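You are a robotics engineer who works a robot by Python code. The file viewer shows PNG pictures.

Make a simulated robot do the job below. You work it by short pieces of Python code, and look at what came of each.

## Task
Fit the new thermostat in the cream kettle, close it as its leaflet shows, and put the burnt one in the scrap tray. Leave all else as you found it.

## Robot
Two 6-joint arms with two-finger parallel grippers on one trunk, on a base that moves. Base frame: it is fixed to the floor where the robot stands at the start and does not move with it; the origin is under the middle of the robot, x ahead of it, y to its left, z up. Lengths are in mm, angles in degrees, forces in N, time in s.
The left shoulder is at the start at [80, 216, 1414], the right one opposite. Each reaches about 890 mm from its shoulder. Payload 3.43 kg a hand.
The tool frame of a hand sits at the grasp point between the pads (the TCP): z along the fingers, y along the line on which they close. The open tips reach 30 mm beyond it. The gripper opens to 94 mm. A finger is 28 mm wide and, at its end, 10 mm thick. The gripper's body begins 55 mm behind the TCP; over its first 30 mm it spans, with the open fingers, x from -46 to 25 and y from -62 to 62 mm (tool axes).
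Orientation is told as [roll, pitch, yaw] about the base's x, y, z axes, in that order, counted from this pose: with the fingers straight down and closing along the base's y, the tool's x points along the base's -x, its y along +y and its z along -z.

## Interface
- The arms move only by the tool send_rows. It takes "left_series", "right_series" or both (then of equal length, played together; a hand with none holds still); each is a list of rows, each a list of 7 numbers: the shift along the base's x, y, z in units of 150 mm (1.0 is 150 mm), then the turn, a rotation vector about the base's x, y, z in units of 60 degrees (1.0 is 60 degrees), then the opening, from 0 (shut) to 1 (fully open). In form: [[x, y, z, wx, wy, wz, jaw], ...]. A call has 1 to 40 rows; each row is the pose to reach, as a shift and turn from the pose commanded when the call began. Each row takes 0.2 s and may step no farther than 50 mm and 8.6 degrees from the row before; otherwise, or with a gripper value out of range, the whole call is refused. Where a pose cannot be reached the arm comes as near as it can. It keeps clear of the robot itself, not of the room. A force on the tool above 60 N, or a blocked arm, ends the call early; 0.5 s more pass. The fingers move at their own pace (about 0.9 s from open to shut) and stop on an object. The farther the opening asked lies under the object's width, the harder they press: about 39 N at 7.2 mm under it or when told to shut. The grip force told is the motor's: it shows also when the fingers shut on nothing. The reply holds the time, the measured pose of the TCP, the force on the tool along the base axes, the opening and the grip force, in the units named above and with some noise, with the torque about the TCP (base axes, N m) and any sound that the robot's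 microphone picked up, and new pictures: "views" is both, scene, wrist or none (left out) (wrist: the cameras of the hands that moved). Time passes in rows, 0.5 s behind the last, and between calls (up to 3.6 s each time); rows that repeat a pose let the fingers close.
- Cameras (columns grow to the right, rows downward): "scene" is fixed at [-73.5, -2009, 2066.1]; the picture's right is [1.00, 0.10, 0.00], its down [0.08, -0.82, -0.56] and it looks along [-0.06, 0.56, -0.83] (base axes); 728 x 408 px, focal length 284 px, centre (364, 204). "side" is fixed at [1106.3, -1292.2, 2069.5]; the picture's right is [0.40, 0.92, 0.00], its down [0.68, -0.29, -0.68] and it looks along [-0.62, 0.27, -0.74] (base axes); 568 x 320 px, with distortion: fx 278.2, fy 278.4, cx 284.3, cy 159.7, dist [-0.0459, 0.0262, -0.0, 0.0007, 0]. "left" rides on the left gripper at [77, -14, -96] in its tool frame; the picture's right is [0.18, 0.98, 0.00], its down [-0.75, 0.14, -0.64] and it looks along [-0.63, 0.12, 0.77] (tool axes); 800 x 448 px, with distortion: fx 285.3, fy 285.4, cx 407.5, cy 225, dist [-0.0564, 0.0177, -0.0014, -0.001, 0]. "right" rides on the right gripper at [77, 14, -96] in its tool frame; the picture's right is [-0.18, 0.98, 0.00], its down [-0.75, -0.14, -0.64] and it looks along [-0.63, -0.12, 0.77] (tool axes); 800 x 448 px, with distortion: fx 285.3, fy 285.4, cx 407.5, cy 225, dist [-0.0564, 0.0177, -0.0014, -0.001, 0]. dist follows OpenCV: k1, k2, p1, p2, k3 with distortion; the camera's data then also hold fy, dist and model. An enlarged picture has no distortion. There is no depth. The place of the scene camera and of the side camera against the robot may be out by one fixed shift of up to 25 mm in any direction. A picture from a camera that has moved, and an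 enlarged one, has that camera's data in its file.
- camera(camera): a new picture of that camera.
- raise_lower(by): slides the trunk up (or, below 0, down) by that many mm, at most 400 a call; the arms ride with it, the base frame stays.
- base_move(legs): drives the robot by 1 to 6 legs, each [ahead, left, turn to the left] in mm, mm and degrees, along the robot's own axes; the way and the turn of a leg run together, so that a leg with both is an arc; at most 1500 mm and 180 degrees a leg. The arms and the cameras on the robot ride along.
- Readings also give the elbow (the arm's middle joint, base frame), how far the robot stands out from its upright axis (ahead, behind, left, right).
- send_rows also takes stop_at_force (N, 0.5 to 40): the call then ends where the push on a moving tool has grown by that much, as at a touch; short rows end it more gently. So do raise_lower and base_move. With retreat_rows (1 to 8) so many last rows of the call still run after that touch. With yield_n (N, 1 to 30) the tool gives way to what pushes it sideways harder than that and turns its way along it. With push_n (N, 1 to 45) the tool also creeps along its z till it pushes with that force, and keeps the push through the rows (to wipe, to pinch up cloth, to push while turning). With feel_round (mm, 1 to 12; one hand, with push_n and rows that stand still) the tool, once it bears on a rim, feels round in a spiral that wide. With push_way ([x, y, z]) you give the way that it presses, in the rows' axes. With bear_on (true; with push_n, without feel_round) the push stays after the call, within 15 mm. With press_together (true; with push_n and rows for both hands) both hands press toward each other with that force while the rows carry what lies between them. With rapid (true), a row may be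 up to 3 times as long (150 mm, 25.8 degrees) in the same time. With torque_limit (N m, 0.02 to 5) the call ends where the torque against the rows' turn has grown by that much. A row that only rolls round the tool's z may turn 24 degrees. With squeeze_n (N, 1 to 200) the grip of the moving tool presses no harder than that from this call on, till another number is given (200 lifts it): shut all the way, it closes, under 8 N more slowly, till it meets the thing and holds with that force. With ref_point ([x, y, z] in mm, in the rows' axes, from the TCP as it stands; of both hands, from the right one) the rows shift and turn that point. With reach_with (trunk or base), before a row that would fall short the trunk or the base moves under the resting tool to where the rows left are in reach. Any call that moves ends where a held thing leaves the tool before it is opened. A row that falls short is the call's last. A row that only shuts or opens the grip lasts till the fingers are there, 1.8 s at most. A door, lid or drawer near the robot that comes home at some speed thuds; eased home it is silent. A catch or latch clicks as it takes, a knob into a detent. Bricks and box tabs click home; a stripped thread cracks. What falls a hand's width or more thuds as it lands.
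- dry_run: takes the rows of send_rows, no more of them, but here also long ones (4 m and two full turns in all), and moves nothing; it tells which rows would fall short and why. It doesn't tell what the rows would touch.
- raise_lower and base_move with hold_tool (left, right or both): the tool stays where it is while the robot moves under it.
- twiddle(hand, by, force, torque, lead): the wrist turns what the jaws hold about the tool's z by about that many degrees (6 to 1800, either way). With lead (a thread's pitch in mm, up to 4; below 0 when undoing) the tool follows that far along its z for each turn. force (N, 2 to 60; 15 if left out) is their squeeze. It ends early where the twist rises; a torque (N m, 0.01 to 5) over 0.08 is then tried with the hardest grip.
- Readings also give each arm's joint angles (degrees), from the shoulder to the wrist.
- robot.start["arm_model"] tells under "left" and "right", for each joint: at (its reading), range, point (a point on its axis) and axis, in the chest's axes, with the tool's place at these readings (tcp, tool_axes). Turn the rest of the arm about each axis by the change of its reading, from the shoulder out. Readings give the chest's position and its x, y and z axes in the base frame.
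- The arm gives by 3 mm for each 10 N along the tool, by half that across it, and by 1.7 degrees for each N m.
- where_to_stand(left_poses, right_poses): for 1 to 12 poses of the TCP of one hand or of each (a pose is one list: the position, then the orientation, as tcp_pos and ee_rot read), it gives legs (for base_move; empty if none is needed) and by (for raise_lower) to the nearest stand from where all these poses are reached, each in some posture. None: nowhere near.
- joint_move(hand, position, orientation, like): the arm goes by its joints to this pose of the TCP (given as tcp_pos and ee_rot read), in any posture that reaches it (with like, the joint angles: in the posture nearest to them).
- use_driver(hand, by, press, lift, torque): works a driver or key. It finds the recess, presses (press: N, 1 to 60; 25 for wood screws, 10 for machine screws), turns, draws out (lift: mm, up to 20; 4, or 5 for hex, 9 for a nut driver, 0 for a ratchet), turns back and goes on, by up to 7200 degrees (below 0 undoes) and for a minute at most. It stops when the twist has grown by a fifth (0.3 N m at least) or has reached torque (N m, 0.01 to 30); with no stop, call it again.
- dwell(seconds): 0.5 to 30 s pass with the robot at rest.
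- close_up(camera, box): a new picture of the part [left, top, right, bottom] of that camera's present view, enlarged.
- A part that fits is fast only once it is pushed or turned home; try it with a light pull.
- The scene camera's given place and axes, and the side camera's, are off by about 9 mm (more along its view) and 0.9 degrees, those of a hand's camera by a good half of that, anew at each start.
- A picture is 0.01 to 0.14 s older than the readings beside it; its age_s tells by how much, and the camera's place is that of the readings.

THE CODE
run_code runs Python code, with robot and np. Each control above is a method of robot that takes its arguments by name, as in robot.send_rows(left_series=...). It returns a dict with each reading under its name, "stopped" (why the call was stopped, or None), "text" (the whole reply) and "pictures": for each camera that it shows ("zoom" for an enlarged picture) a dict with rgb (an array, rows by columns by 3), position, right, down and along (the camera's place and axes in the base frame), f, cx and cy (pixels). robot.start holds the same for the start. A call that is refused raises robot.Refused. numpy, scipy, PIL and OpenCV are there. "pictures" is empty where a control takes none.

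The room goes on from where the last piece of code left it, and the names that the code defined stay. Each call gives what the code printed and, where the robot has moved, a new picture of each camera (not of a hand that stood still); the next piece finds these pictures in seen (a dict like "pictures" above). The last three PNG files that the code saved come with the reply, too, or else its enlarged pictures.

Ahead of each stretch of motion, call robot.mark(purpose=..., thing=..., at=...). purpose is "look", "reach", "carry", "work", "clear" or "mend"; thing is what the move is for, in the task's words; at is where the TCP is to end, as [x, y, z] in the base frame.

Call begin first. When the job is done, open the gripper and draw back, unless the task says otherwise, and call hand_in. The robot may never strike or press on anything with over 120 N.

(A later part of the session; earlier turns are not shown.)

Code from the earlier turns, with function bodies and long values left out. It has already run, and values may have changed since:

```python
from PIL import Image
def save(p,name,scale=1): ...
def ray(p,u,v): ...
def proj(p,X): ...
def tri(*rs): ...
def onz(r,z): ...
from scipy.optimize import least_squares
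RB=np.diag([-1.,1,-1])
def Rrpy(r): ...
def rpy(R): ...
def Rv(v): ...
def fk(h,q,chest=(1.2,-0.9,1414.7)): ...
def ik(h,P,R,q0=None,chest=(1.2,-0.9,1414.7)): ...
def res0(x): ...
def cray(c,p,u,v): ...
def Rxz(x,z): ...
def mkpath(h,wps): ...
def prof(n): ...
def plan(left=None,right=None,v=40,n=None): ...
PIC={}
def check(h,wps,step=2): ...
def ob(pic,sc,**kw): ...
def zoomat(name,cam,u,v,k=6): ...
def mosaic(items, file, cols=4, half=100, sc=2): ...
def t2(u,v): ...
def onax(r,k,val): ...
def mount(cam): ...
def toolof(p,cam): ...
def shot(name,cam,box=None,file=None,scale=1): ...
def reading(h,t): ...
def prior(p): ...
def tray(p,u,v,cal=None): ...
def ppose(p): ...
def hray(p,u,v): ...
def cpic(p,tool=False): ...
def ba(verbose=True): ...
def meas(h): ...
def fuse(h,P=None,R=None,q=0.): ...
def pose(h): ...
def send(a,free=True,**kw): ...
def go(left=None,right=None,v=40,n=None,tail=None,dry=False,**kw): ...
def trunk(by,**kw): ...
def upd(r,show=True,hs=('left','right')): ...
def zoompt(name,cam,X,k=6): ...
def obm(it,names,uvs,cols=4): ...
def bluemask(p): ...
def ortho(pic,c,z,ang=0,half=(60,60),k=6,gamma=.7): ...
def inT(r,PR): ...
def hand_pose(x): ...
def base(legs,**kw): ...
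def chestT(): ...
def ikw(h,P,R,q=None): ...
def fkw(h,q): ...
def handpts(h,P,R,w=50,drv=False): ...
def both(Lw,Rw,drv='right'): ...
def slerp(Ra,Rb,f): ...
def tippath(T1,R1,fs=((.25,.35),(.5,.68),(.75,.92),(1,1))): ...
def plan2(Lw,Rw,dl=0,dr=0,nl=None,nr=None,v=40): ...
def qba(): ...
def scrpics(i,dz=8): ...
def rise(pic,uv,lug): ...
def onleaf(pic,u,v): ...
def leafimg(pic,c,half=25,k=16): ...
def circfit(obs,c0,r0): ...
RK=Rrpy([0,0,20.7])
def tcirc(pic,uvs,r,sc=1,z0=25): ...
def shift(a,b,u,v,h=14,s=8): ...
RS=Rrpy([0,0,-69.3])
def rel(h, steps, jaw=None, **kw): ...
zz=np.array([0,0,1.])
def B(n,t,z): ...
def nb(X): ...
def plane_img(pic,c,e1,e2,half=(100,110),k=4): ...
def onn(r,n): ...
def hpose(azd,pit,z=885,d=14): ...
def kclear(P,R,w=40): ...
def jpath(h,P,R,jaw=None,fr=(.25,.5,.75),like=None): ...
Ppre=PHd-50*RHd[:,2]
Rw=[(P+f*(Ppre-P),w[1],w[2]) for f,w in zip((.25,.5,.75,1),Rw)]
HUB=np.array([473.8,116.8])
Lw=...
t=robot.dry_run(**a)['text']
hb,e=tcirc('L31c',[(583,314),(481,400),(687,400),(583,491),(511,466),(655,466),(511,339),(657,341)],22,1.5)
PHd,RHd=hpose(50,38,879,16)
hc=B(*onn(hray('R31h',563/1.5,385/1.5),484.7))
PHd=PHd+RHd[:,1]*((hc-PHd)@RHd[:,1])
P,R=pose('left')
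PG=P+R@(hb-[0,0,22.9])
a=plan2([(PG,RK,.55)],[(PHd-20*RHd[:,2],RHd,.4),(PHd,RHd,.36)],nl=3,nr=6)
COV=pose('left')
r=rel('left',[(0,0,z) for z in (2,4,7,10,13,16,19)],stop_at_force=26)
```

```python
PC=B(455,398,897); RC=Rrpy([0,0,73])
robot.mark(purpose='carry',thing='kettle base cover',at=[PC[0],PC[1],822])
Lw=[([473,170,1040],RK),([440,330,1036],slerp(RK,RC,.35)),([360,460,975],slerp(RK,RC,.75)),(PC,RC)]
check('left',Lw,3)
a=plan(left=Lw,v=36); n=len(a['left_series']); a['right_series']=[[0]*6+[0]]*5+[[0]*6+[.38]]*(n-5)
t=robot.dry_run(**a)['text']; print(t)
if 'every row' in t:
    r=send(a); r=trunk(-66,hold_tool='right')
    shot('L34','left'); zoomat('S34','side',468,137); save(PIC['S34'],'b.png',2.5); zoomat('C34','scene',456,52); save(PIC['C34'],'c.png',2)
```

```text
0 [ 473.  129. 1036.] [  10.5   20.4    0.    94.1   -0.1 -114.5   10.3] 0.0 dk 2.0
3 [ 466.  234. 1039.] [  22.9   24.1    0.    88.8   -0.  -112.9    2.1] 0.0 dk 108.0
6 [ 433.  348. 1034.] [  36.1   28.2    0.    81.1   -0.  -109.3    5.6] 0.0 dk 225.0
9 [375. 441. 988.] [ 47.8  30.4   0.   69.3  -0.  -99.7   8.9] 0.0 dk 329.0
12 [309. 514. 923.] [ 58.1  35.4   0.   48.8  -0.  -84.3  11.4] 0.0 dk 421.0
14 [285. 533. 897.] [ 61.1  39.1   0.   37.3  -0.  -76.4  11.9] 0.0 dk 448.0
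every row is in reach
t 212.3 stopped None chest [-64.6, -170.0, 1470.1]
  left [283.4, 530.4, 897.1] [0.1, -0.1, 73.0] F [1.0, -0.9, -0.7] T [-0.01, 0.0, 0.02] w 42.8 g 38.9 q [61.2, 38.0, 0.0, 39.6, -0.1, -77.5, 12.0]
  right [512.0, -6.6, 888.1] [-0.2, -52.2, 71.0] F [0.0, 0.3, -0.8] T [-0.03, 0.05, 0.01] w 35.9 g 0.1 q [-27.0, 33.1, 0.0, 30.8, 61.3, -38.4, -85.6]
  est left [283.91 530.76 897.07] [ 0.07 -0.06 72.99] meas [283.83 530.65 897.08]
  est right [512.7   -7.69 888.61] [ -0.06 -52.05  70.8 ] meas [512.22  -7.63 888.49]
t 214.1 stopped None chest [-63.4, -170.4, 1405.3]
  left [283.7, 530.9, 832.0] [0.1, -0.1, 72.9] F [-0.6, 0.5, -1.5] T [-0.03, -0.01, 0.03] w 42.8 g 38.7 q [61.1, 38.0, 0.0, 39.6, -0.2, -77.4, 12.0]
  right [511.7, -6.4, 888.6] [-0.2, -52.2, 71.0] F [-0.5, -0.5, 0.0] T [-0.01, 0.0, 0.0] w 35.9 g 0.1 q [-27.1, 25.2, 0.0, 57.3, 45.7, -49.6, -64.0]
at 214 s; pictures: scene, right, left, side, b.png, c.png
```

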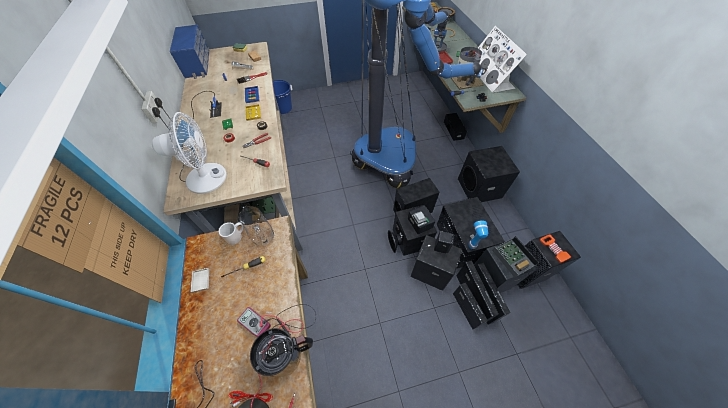

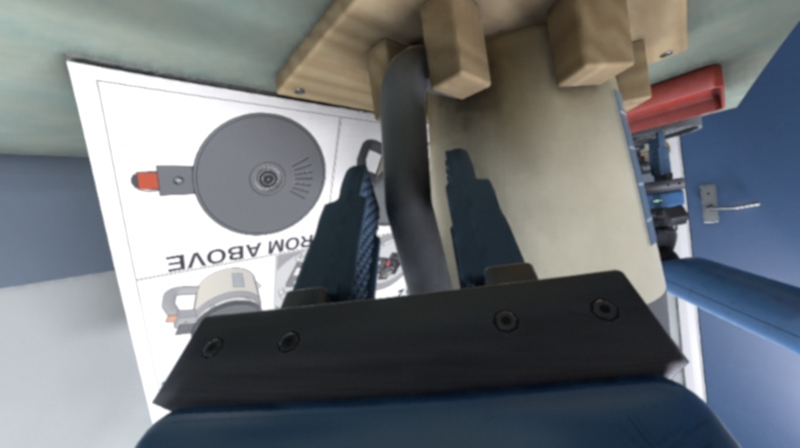

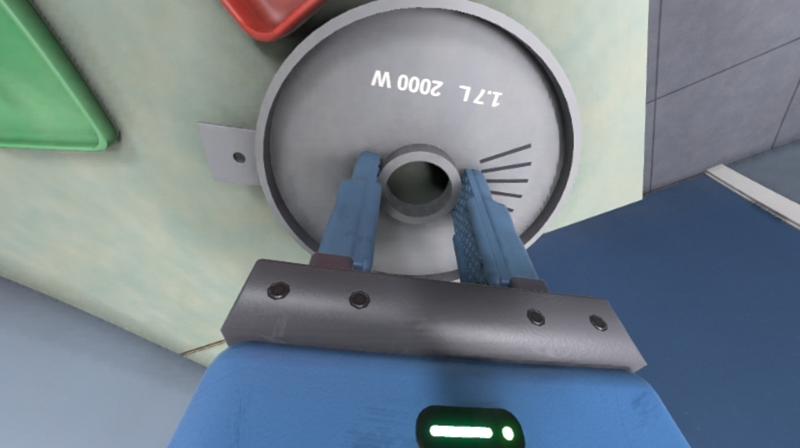

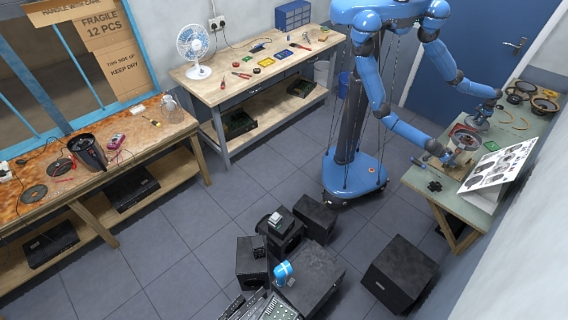

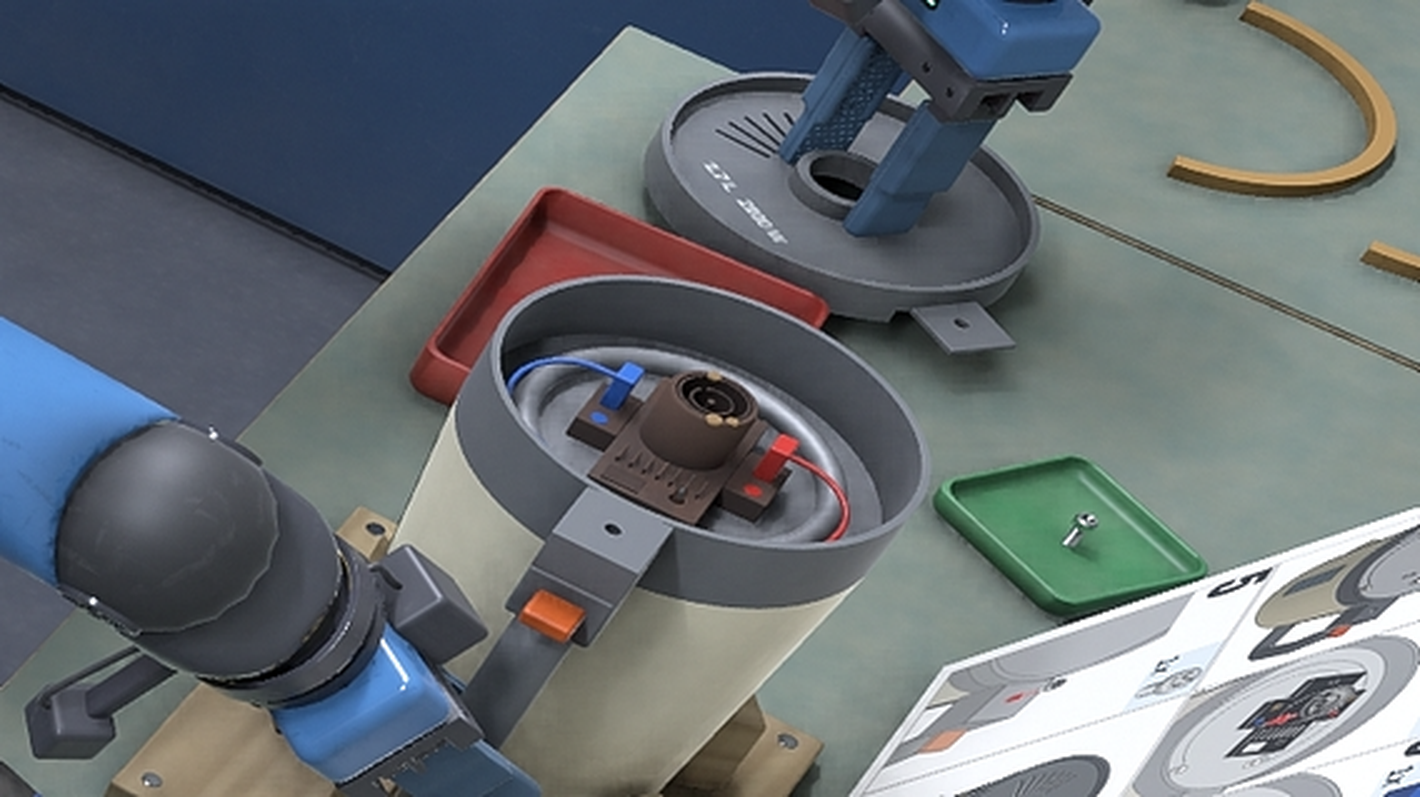

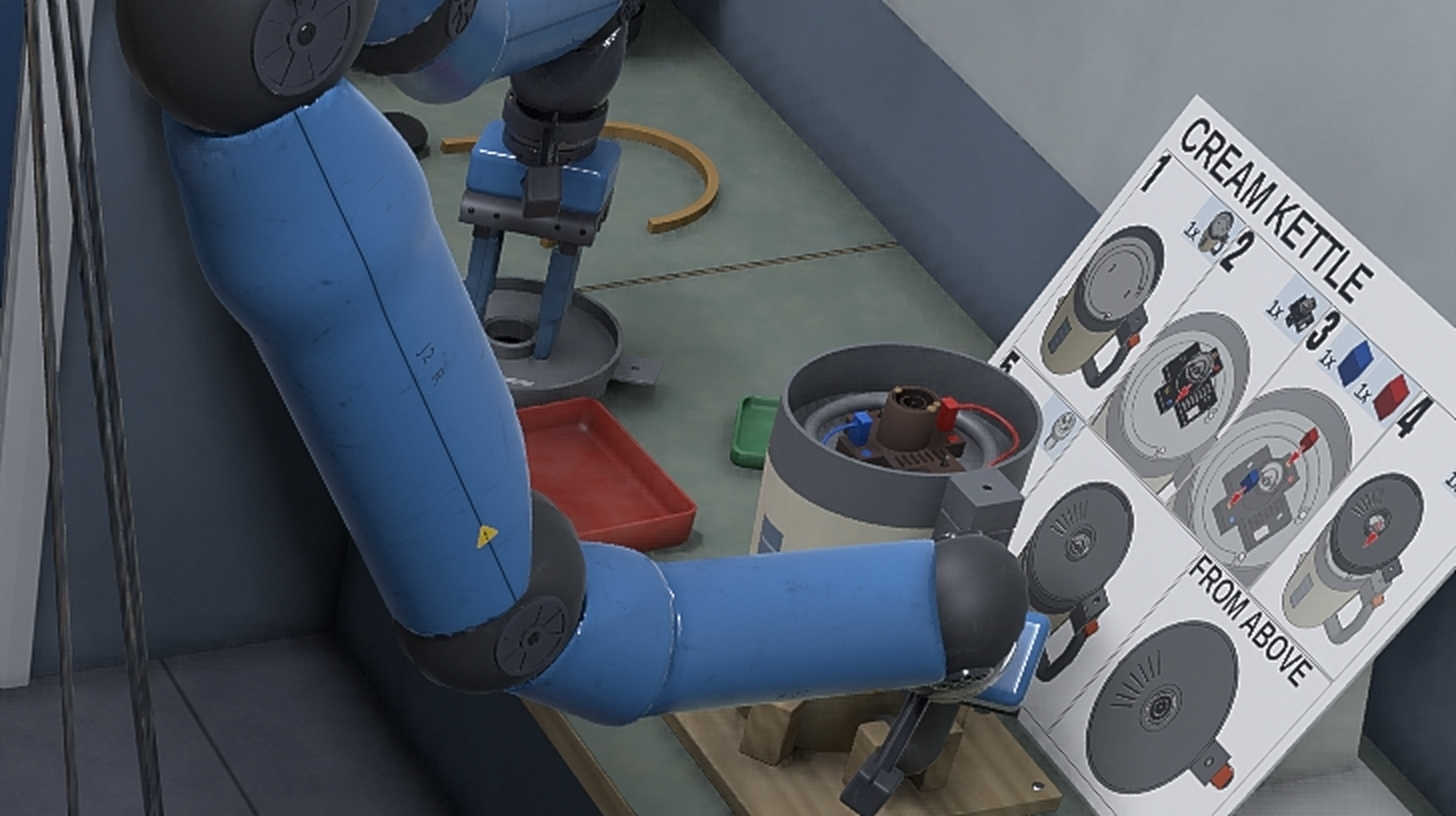

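```python
r=rel('left',[(0,0,z) for z in (-3,-6,-8,-9.5,-11,-12.5,-14,-15.5)],stop_at_force=3)
CB=pose('left')
if r['stopped']:
    robot.mark(purpose='clear',thing='kettle base cover',at=(CB[0]+[0,0,75]).tolist())
    r=rel('left',[(0,0,0,.55),(0,0,0,.6)])
    shot('L35c','left',[200,30,640,290])
    r=trunk(74,hold_tool='right')
    PB=B(450,-53,1030)
    Lw=[([340,470,975],slerp(RK,RC,.75),.5),([415,330,1035],slerp(RK,RC,.35),.4),([440,170,1034],RK,.3),(PB,RK,.27)]
    check('left',Lw,3)
    robot.mark(purpose='reach',thing='blue plug',at=B(450,-53,997).tolist())
    a=plan(left=Lw); n=len(a['left_series']); a['right_series']=[[0]*6+[.38]]*(n-4)+[[0]*6+[0]]*4
    t=robot.dry_run(**a)['text']; print(t)
    if 'every row' in t:
        r=send(a); shot('L36','left'); shot('L36c','left',[220,60,620,290],'a.png',2); zoomat('L36b','left',420,160,5); save(PIC['L36b'],'b.png',1.5);  zoomat('S36','side',468,137); save(PIC['S36'],'c.png',2.5)
```

```text
t 216.2 stopped stopped in row 8 (left hand): the force on the tool changed by as much as was asked; the commanded pose now lies on the row's line, as far along as the tool got chest [-63.5, -170.7, 1405.3]
  left [285.2, 532.0, 820.0] [0.5, -0.1, 73.0] F [1.3, 0.4, 1.0] T [-0.01, 0.13, -0.02] w 42.8 g 39.2 q [61.0, 40.3, 0.0, 33.0, -0.4, -73.3, 12.1]
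  * stopped in row 8 (left hand): the force on the tool changed by as much as was asked; the commanded pose now lies on the row's line, as far along as the tool got
  est left [284.68 531.13 820.28] [ 0.45 -0.07 72.89] meas [284.68 531.13 820.28]
t 217.3 stopped None chest [-63.5, -170.6, 1405.3]
  left [282.7, 531.7, 820.5] [-0.2, 0.1, 73.0] F [0.5, -0.2, 0.5] T [0.0, 0.03, 0.01] w 56.8 g 0.2 q [61.3, 40.0, 0.0, 33.5, 0.2, -73.6, 11.7]
  * left_mean force: [-0.2, -0.03, 0.7]
  * right_mean force: [0.3, 0.01, -0.01]
  est left [284.   531.31 820.18] [ 0.13  0.05 72.91] meas [283.35 531.49 820.08]
t 219.2 stopped None chest [-64.3, -169.2, 1478.2]
  left [283.1, 531.2, 893.8] [-0.2, 0.1, 73.0] F [0.0, -0.1, 0.4] T [0.01, 0.01, -0.02] w 56.6 g 0.1 q [61.3, 40.0, 0.0, 33.5, 0.2, -73.6, 11.7]
  right [512.8, -7.1, 887.7] [-0.3, -52.2, 71.0] F [-0.2, -0.6, 0.9] T [0.0, -0.01, -0.03] w 35.9 g 0.1 q [-27.1, 36.1, 0.0, 23.3, 66.6, -36.4, -92.2]
0 [290. 526. 904.] [ 60.4  37.7   0.   39.8   0.2 -77.6  11.3] 0.0 dk 439.0
3 [341. 469. 976.] [ 52.5  30.    0.   66.2  -0.  -96.2   7.3] 0.0 dk 367.0
6 [ 397.  378. 1026.] [  41.2   26.     0.    82.    -0.  -108.     4.5] 0.0 dk 263.0
9 [ 430.  266. 1035.] [  28.1   20.5    0.    92.2   -0.  -112.7    1.3] 0.0 dk 146.0
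12 [ 440.  148. 1033.] [  13.6   15.5    0.    99.3   -0.  -114.7    7.2] 0.0 dk 40.0
14 [ 440.  109. 1030.] [   8.5   14.2    0.   100.5   -0.  -114.7   12.3] 0.0 dk 39.0
every row is in reach
t 222.5 stopped None chest [-64.0, -169.5, 1478.2]
  left [439.2, 109.2, 1033.4] [0.4, -0.1, 20.7] F [-0.4, -0.8, -0.8] T [0.03, -0.01, 0.0] w 25.7 g 0.1 q [8.5, 14.3, 0.0, 100.9, -0.4, -115.2, 12.1]
  right [511.7, -6.5, 888.5] [0.2, -52.2, 70.5] F [-0.2, -1.6, 0.0] T [0.05, 0.13, 0.0] w 22.9 g 38.8 q [-27.0, 36.0, 0.0, 23.6, 66.3, -36.7, -91.6]
  est left [ 439.62  108.68 1032.21] [ 0.37 -0.07 20.64] meas [ 439.61  108.66 1032.33]
  est right [512.54  -7.42 888.6 ] [ -0.04 -52.17  70.77] meas [512.36  -7.62 888.82]
at 223 s; pictures: scene, right, left, side, a.png, b.png, c.png
```

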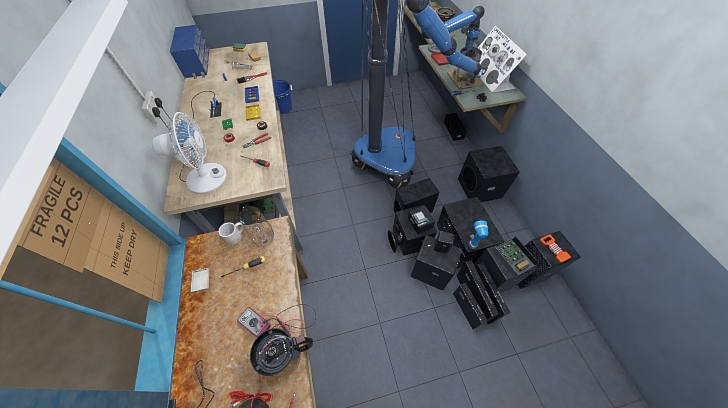

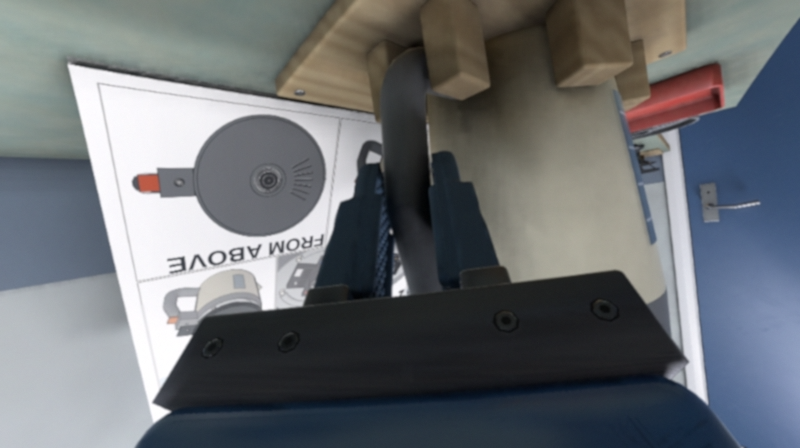

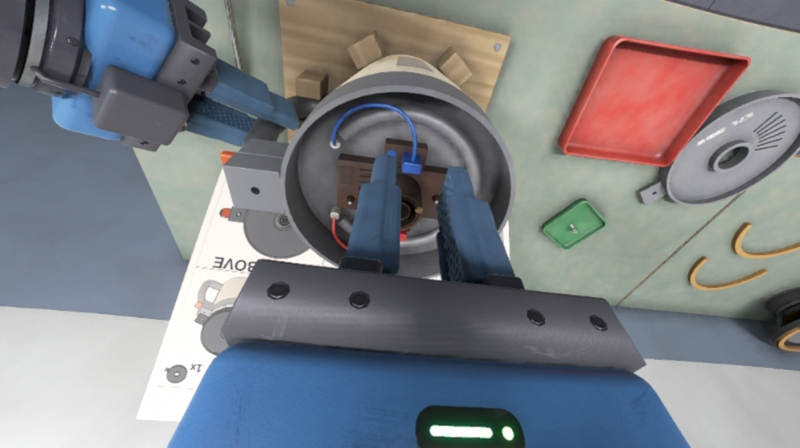

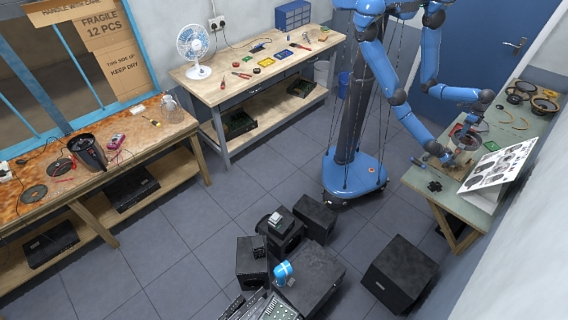

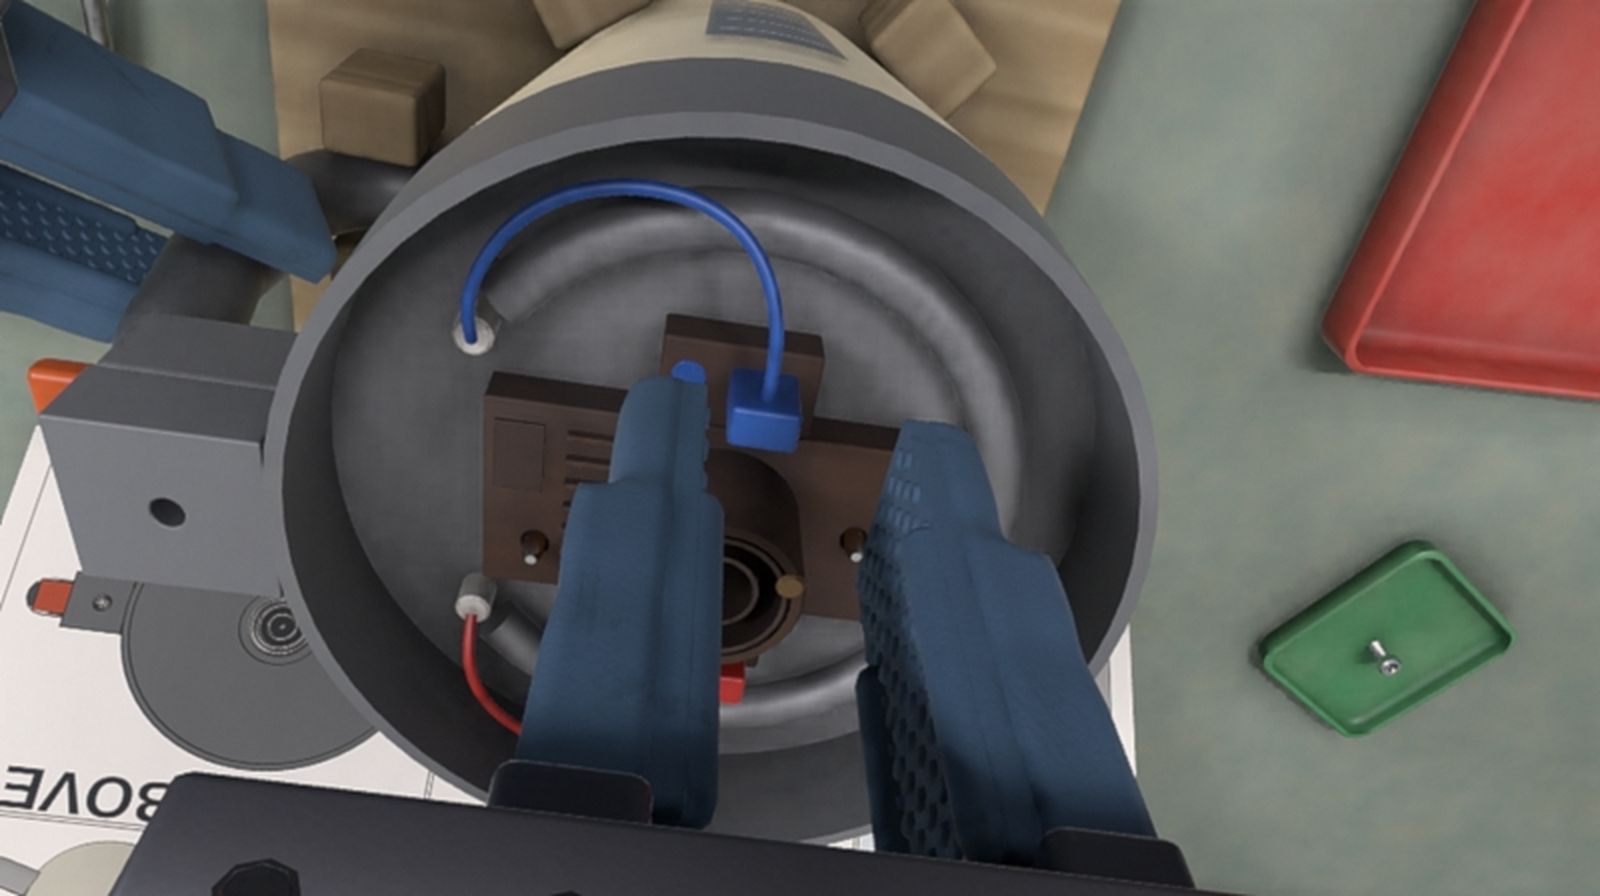

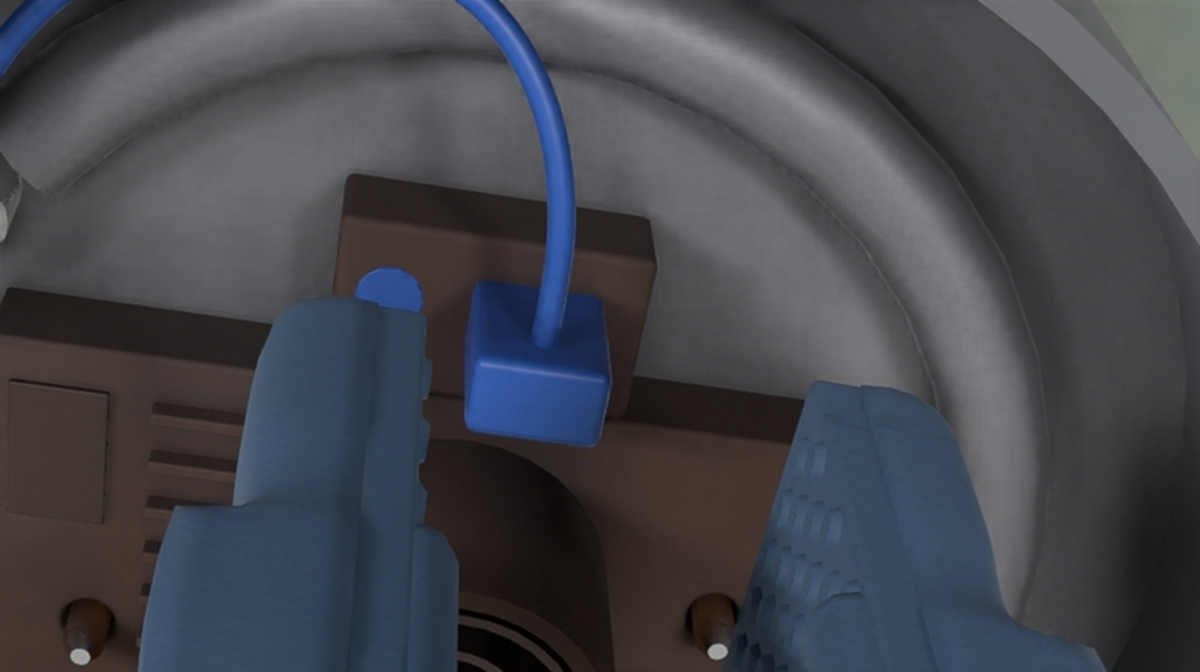

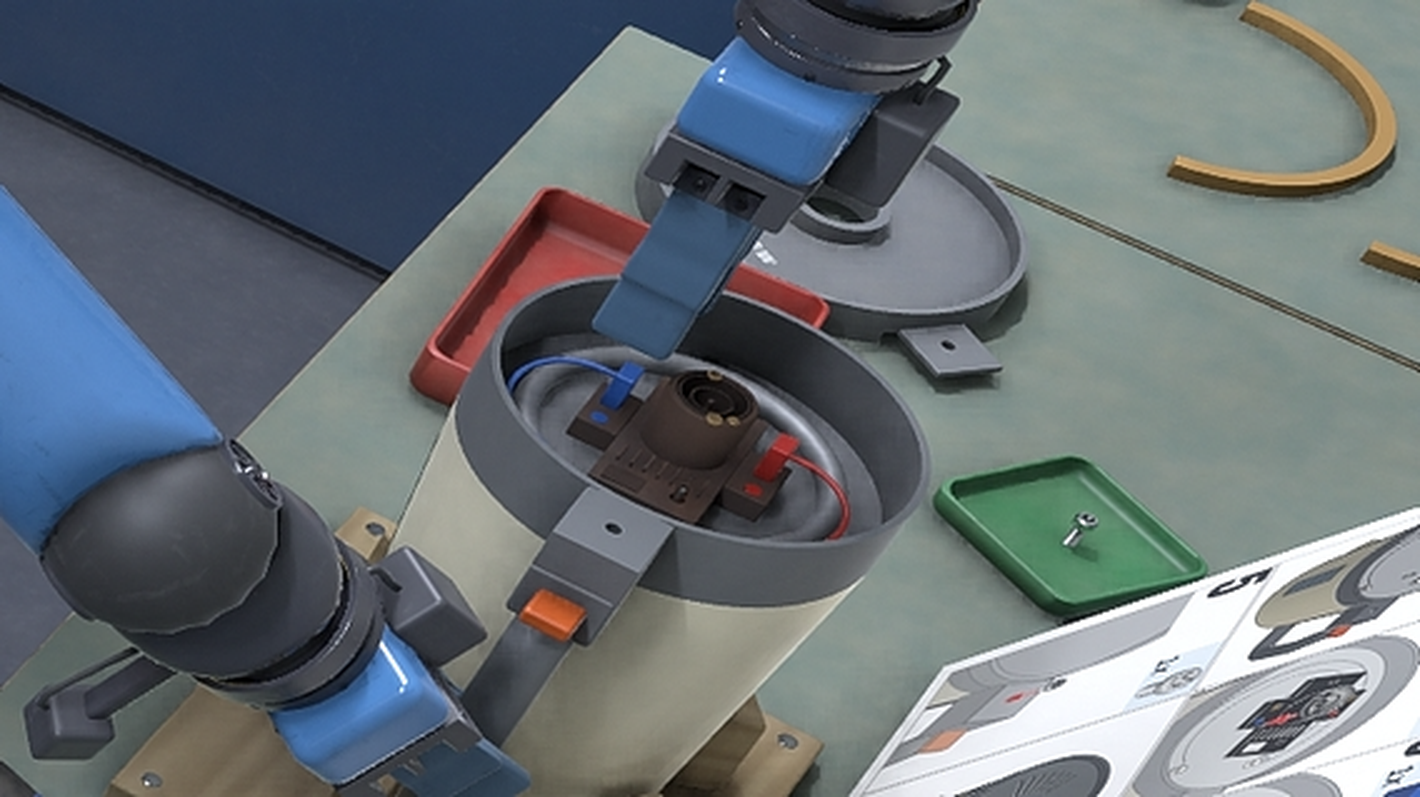

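```python
TM={'pin':(0,0,31.5),'tc1':(-19.5,33.8,9.6),'tc6':(19.5,33.8,9.6),'tc4':(-19.5,-43.9,9.6),'tb4':(-19.5,-43.9,0),'tc5':(19.5,-43.9,9.6),'tc2':(-35.7,13.6,9.6),'tc3':(-35.7,-13.6,9.6),'tb2':(-35.7,13.6,0),'tb3':(-35.7,-13.6,0),'h1':(0,27.1,9.6),'h2':(11.2,-33.4,9.6),'blue':(-28.9,-9,9.7),'red':(29.3,-8.9,9.7),'tb1':(-19.5,33.8,0),'tr2':(35.7,13.6,9.6),'tr3':(35.7,-13.6,9.6)}
def pnp(obs,x0,model=TM,zfix=None):
    def f(x):
        out=[]
        for n,p,u,v in obs:
            o,d=hray(p,u,v); X=np.r_[x[:2],x[2] if zfix is None else zfix]+Rv([0,0,x[3]])@np.array(model[n]); out+=list(np.cross(X-o,d))
        return out
    s=least_squares(f,x0); return s.x,np.linalg.norm(s.fun.reshape(-1,3),axis=1)
def O(p,sc,**kw): return [(n,p,(u+.5)/sc-.5,(v+.5)/sc-.5) for n,(u,v) in kw.items()]
o=O('L36b',1.5,tb3=(348,175),tb2=(651,218),tc2=(657,263),tc3=(343,217),blue=(390,292),tb4=(6,288),h2=(88,622),h1=(712,617))+O('L36c',2,tc4=(485,396),tc5=(484,577))
x,e=pnp(o,[474,117,953,20.7]); print(x,nb(x[:3]),e)
x,e=pnp(o,[474,117,953,20.7],zfix=953); print(x,nb(x[:3]),e); TK=x.copy()
for z in (975,977,979,981):
    c=np.array([nb(onax(hray('L36b',u/1.5,v/1.5),2,z)) for u,v in[(482,360),(612,374),(597,447),(466,430)]]); print(z,c.mean(0)-nb(TK[:3]),c[1]-c[0],c[3]-c[0])
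for z in (962.6,964): print('bottom',[nb(onax(hray('L36b',u/1.5,v/1.5),2,z))-nb(TK[:3]) for u,v in[(478,281),(603,296)]])
print('rim',circfit([('L36c',u/2,v/2) for u,v in[(720,113),(264,460),(1158,480),(400,210),(1050,240),(1100,675),(400,750)]],(474,117,982),77))
print('hole',nb(onax(hray('L36c',167/2,512/2),2,982)))
for nm,uv,m in(('s1',(717,651),'h1'),('s2',(80,656),'h2')):
    c=TK[:3]+Rv([0,0,TK[3]])@np.array(TM[m]); print(nm,tri(hray('L36b',uv[0]/1.5,uv[1]/1.5),(c,zz)))
Image.fromarray(ortho('L36c',TK[:2],953,20.65,(85,85),6)).save('a.png')
```

```text
[472.54 115.89 953.43  21.86] [483.05 -58.21 953.43] [0.43 0.29 0.18 0.27 0.45 0.06 0.92 0.14 0.26 0.74]
[ 472.75  115.97 2023.99   21.86] [ 483.28  -58.2  2023.99] [0.4  0.35 0.25 0.26 0.47 0.1  0.89 0.15 0.19 0.78]
975 [  -27.34     3.99 -1048.99] [-0.67 11.05  0.  ] [ 6.8  -0.18  0.  ]
977 [  -28.42     3.72 -1046.99] [-0.66 10.91  0.  ] [ 6.71 -0.17  0.  ]
979 [  -29.49     3.46 -1044.99] [-0.66 10.78  0.  ] [ 6.63 -0.17  0.  ]
981 [  -30.57     3.2  -1042.99] [-0.65 10.64  0.  ] [ 6.54 -0.17  0.  ]
bottom [array([  -31.57,    -2.07, -1061.39]), array([  -32.15,     9.1 , -1061.39])]
bottom [array([  -32.24,    -2.19, -1059.99]), array([  -32.81,     8.89, -1059.99])]
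rim (array([ 372.77,   60.06, 1134.88,    0.  ]), np.float64(5.419905047762019e-07))
hole [ 485.11 -150.9   982.  ]
s1 (array([462.7, 141.1, 968.7]), [0.0, 0.0])
s2 (array([495.7,  88.8, 967.5]), [0.3, 0.3])
at 223 s; pictures: a.png
```

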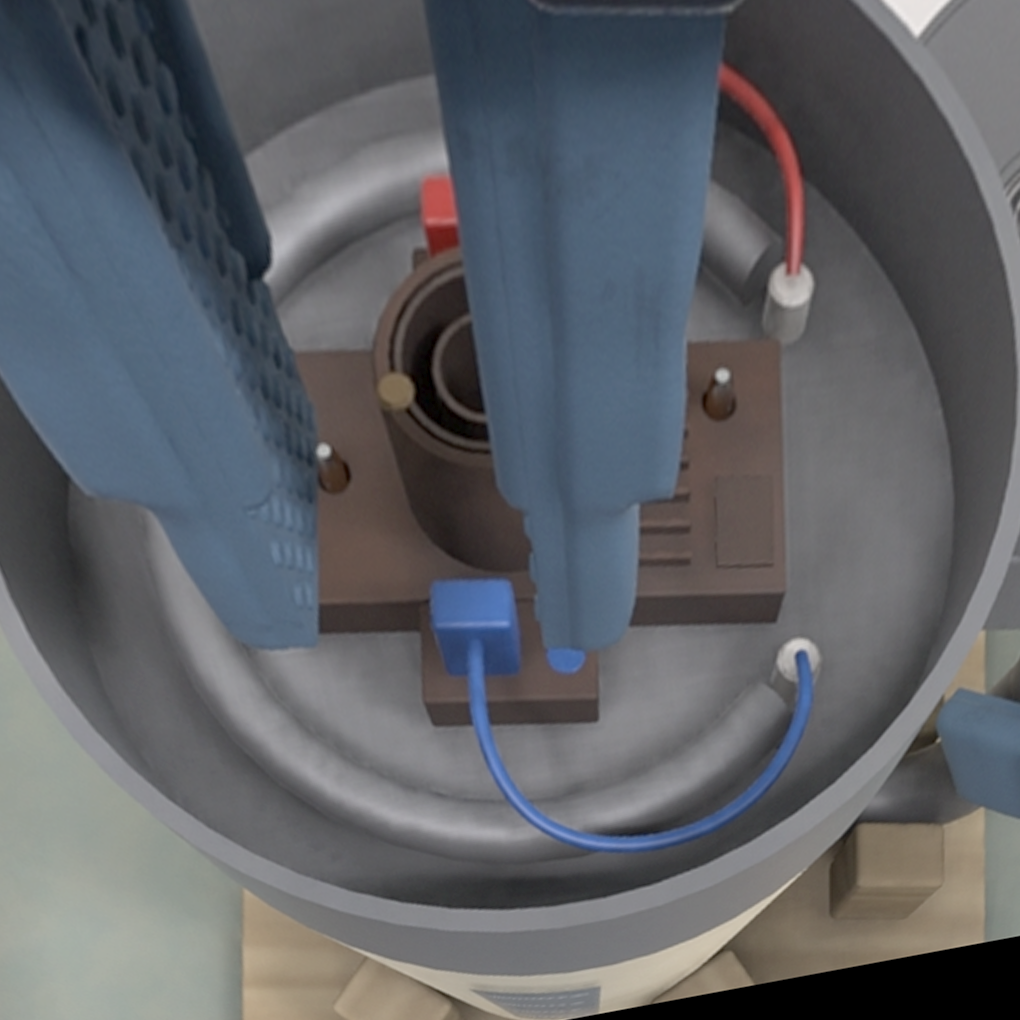

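```python
TK[2]=953.2
def K(a,b,z): return np.r_[TK[:2],z]+Rv([0,0,TK[3]])@np.array([a,b,0.])
RKK=Rrpy([0,0,TK[3]])
r=go(left=[(K(-35,4,1003.5),RKK,.22)],n=5)
zoomat('L37b','left',420,170,5); save(PIC['L37b'],'b.png',1.5); shot('L37c','left',[280,80,560,260],'a.png',2)
```

```text
t 224.1 stopped None chest [-64.2, -169.4, 1478.2]
  left [437.6, 107.0, 1002.0] [-0.2, 0.0, 21.9] F [0.0, 0.4, 0.2] T [0.02, -0.01, 0.01] w 19.9 g 0.0 q [8.4, 12.6, 0.0, 97.4, 0.2, -109.9, 13.7]
  est left [ 438.25  106.76 1002.58] [-0.11  0.01 21.86] meas [ 437.74  106.87 1001.71]
at 224 s; pictures: scene, left, side, b.png, a.png
```

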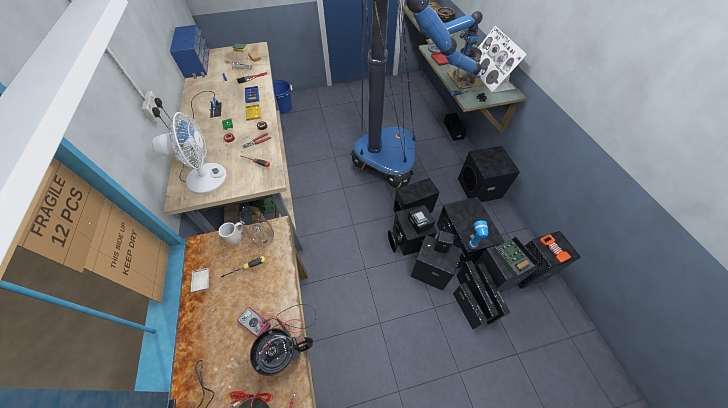

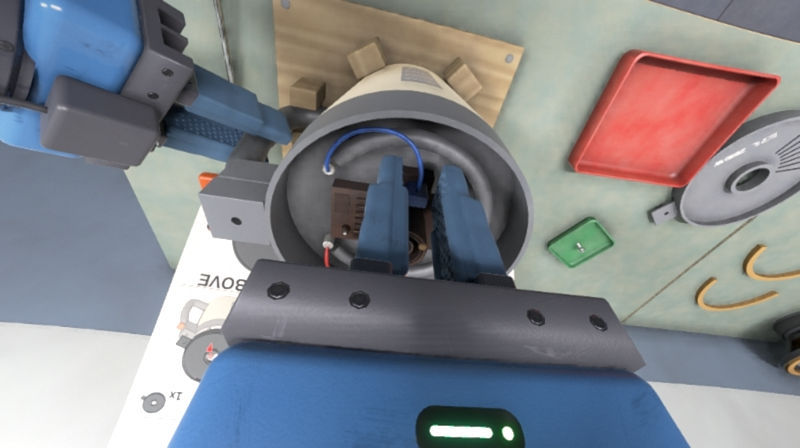

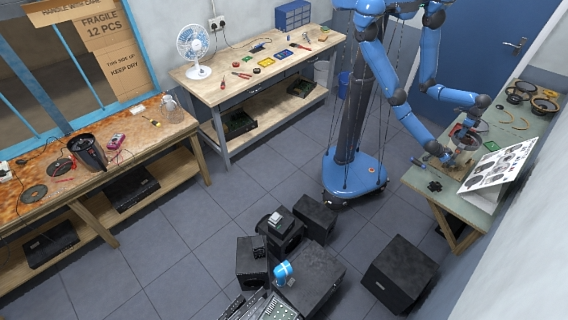

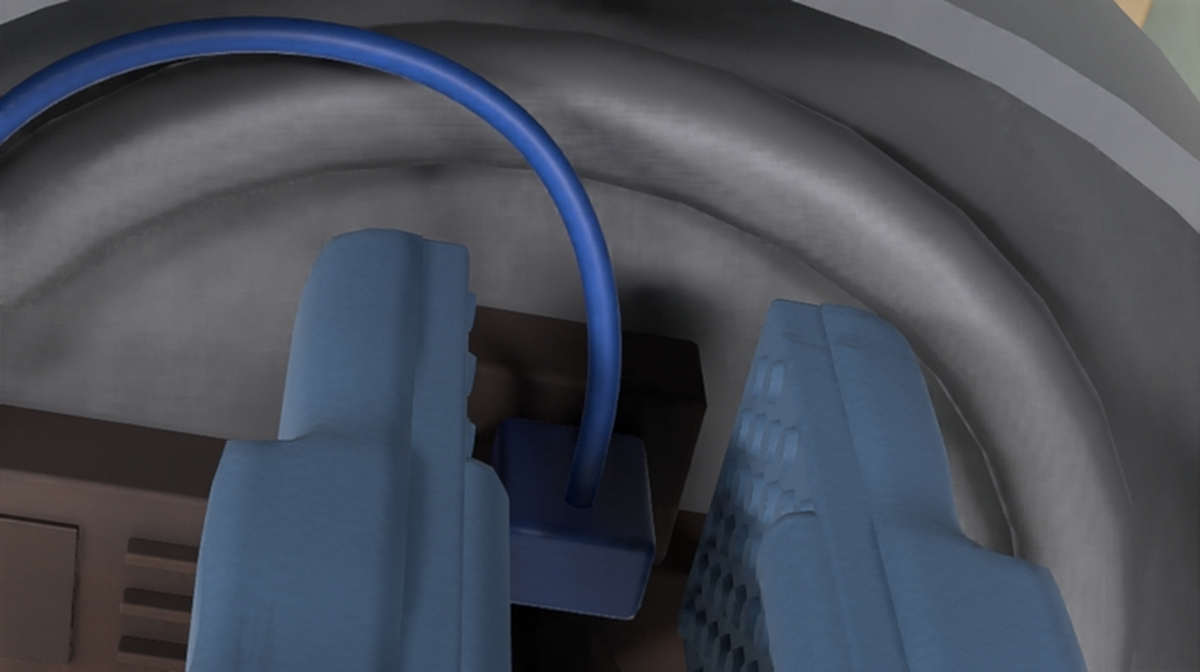

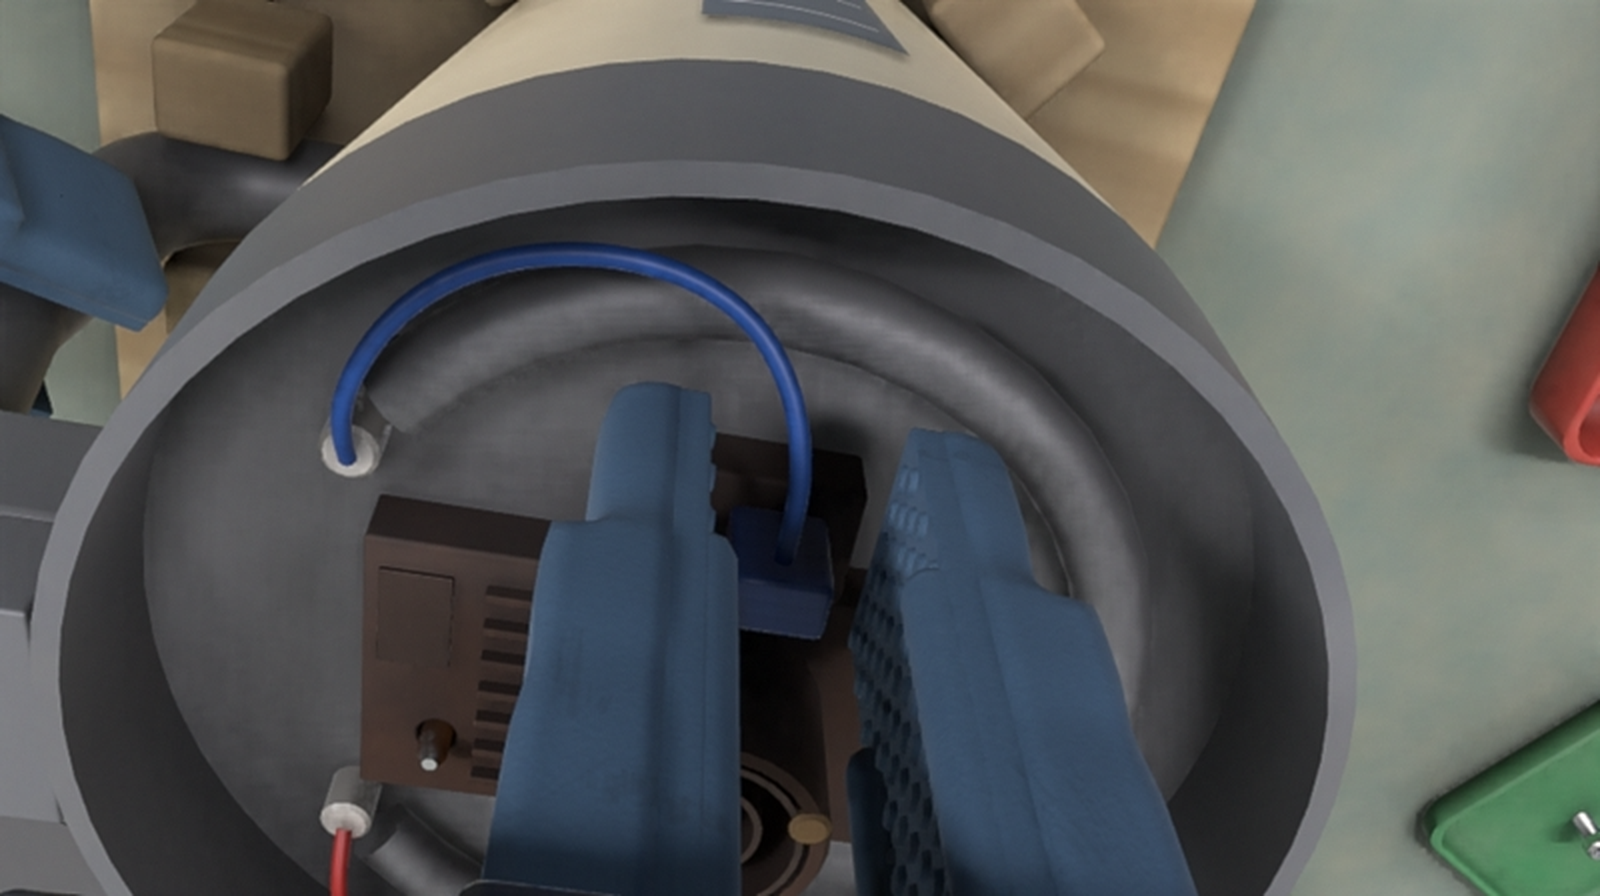

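```python
def tpnp(obs,x0,model=TM,zfix=None,yawfix=None):
    # pose of a level object in the tool frame: x,y,z, yaw (object a = -tool x, b = tool y at yaw 0)
    def f(x):
        out=[]
        for n,p,u,v in obs:
            o,d=tray(p,u,v); X=x[:3]+RB@Rv([0,0,x[3]])@np.array(model[n]); out+=list(np.cross(X-o,d))
        return out+[0 if zfix is None else 2*(x[2]-zfix),0 if yawfix is None else 2*(x[3]-yawfix),0]
    s=least_squares(f,x0); return s.x,np.linalg.norm(s.fun.reshape(-1,3),axis=1)[:-1]
o=O('L37b',1.5,tb2=(697,342),tc2=(707,402))+O('L37c',2,tc4=(366,534),tb4=(380,495),tc5=(360,779),h2=(436,738))
x,e=tpnp(o,[-35,-4,49,0],zfix=48.8); print(x,e,'tab',x[:3]+RB@Rv([0,0,x[3]])@[-29,4,9.6])
for z in (23,24.2,25.5): print([onax(tray('L37b',u/1.5,v/1.5),2,z) for u,v in[(654,547),(635,619)]])
print([onax(tray('L37b',u/1.5,v/1.5),2,39.2) for u,v in[(508,419),(644,436)]])
print(tri(hray('L37b',654/1.5,547/1.5),hray('L36b',612/1.5,374/1.5)),tri(hray('L37b',644/1.5,436/1.5),hray('L36b',603/1.5,296/1.5)),tri(hray('L37b',707/1.5,402/1.5),hray('L36b',657/1.5,263/1.5)),tri(hray('L37c',349/2,452/2),hray('L36c',474/2,336/2)))
```

```text
[-36.17  -3.62  48.71  -0.26] [0.29 0.38 0.21 0.15 0.75 0.58] tab [-7.19  0.52 39.11]
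[array([-3.59,  6.04, 23.  ]), array([-10.15,   6.13,  23.  ])]
[array([-4.39,  6.3 , 24.2 ]), array([-11.  ,   6.39,  24.2 ])]
[array([-5.25,  6.58, 25.5 ]), array([-11.93,   6.67,  25.5 ])]
[array([-4.62, -4.39, 39.2 ]), array([-4.2 ,  6.37, 39.2 ])]
(array([436. , 110.9, 984.5]), [0.3, 0.3]) (array([437.3, 112. , 967.3]), [0.4, 0.4]) (array([432.3, 114.2, 967.5]), [0.4, 0.4]) (array([461.4,  62.6, 962.6]), [0.3, 0.3])
at 224 s; pictures: none, as the robot has not moved
```

```python
P,R=pose('left')
r=go(left=[(P+R@[-.8,.9,-.5],R,.18)],n=2,tail=[0,0,0],squeeze_n=30)
BG=pose('left'); zoomat('L38b','left',420,170,5); shot('L38c','left',[280,80,560,260])
robot.mark(purpose='work',thing='blue plug',at=(BG[0]+[0,0,14]).tolist())
r=rel('left',[(0,0,z) for z in (2,4,6,9,12,15)],stop_at_force=25)
print(r['right_contact_force'])
zoomat('L39b','left',420,170,5); shot('L39c','left',[280,80,560,260],'a.png',2); Image.fromarray(np.hstack([PIC['L38b']['rgb'],PIC['L39b']['rgb']])).save('b.png'); zoomat('S39','side',468,137); save(PIC['S39'],'c.png',2.5)
```

```text
t 225.8 stopped None chest [-64.0, -169.3, 1478.2]
  left [440.3, 108.3, 1002.5] [-0.2, 0.1, 21.9] F [2.2, -0.6, -0.4] T [0.0, -0.05, 0.03] w 11.2 g 25.9 q [8.6, 12.9, 0.0, 97.1, 0.3, -109.9, 13.5]
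  * left_mean force: [1.29, -0.69, -0.21]
  * right_mean force: [-1.82, 0.29, -0.04]
  est left [ 438.94  107.87 1002.48] [-0.16  0.05 21.86] meas [ 439.45  107.81 1001.44]
t 227.5 stopped None chest [-64.1, -169.3, 1478.2]
  left [439.8, 108.6, 1015.5] [-0.2, 0.1, 21.9] F [1.0, -0.7, -0.4] T [-0.01, 0.02, 0.02] w 11.2 g 24.9 q [8.7, 13.5, 0.0, 98.9, 0.3, -112.5, 13.4]
  * heard: pop
  est left [ 439.22  108.03 1016.86] [-0.18  0.07 21.87] meas [ 439.87  108.4  1015.45]
[-1.6, 0.3, -0.1]
at 228 s; pictures: scene, left, side, a.png, b.png, c.png
```

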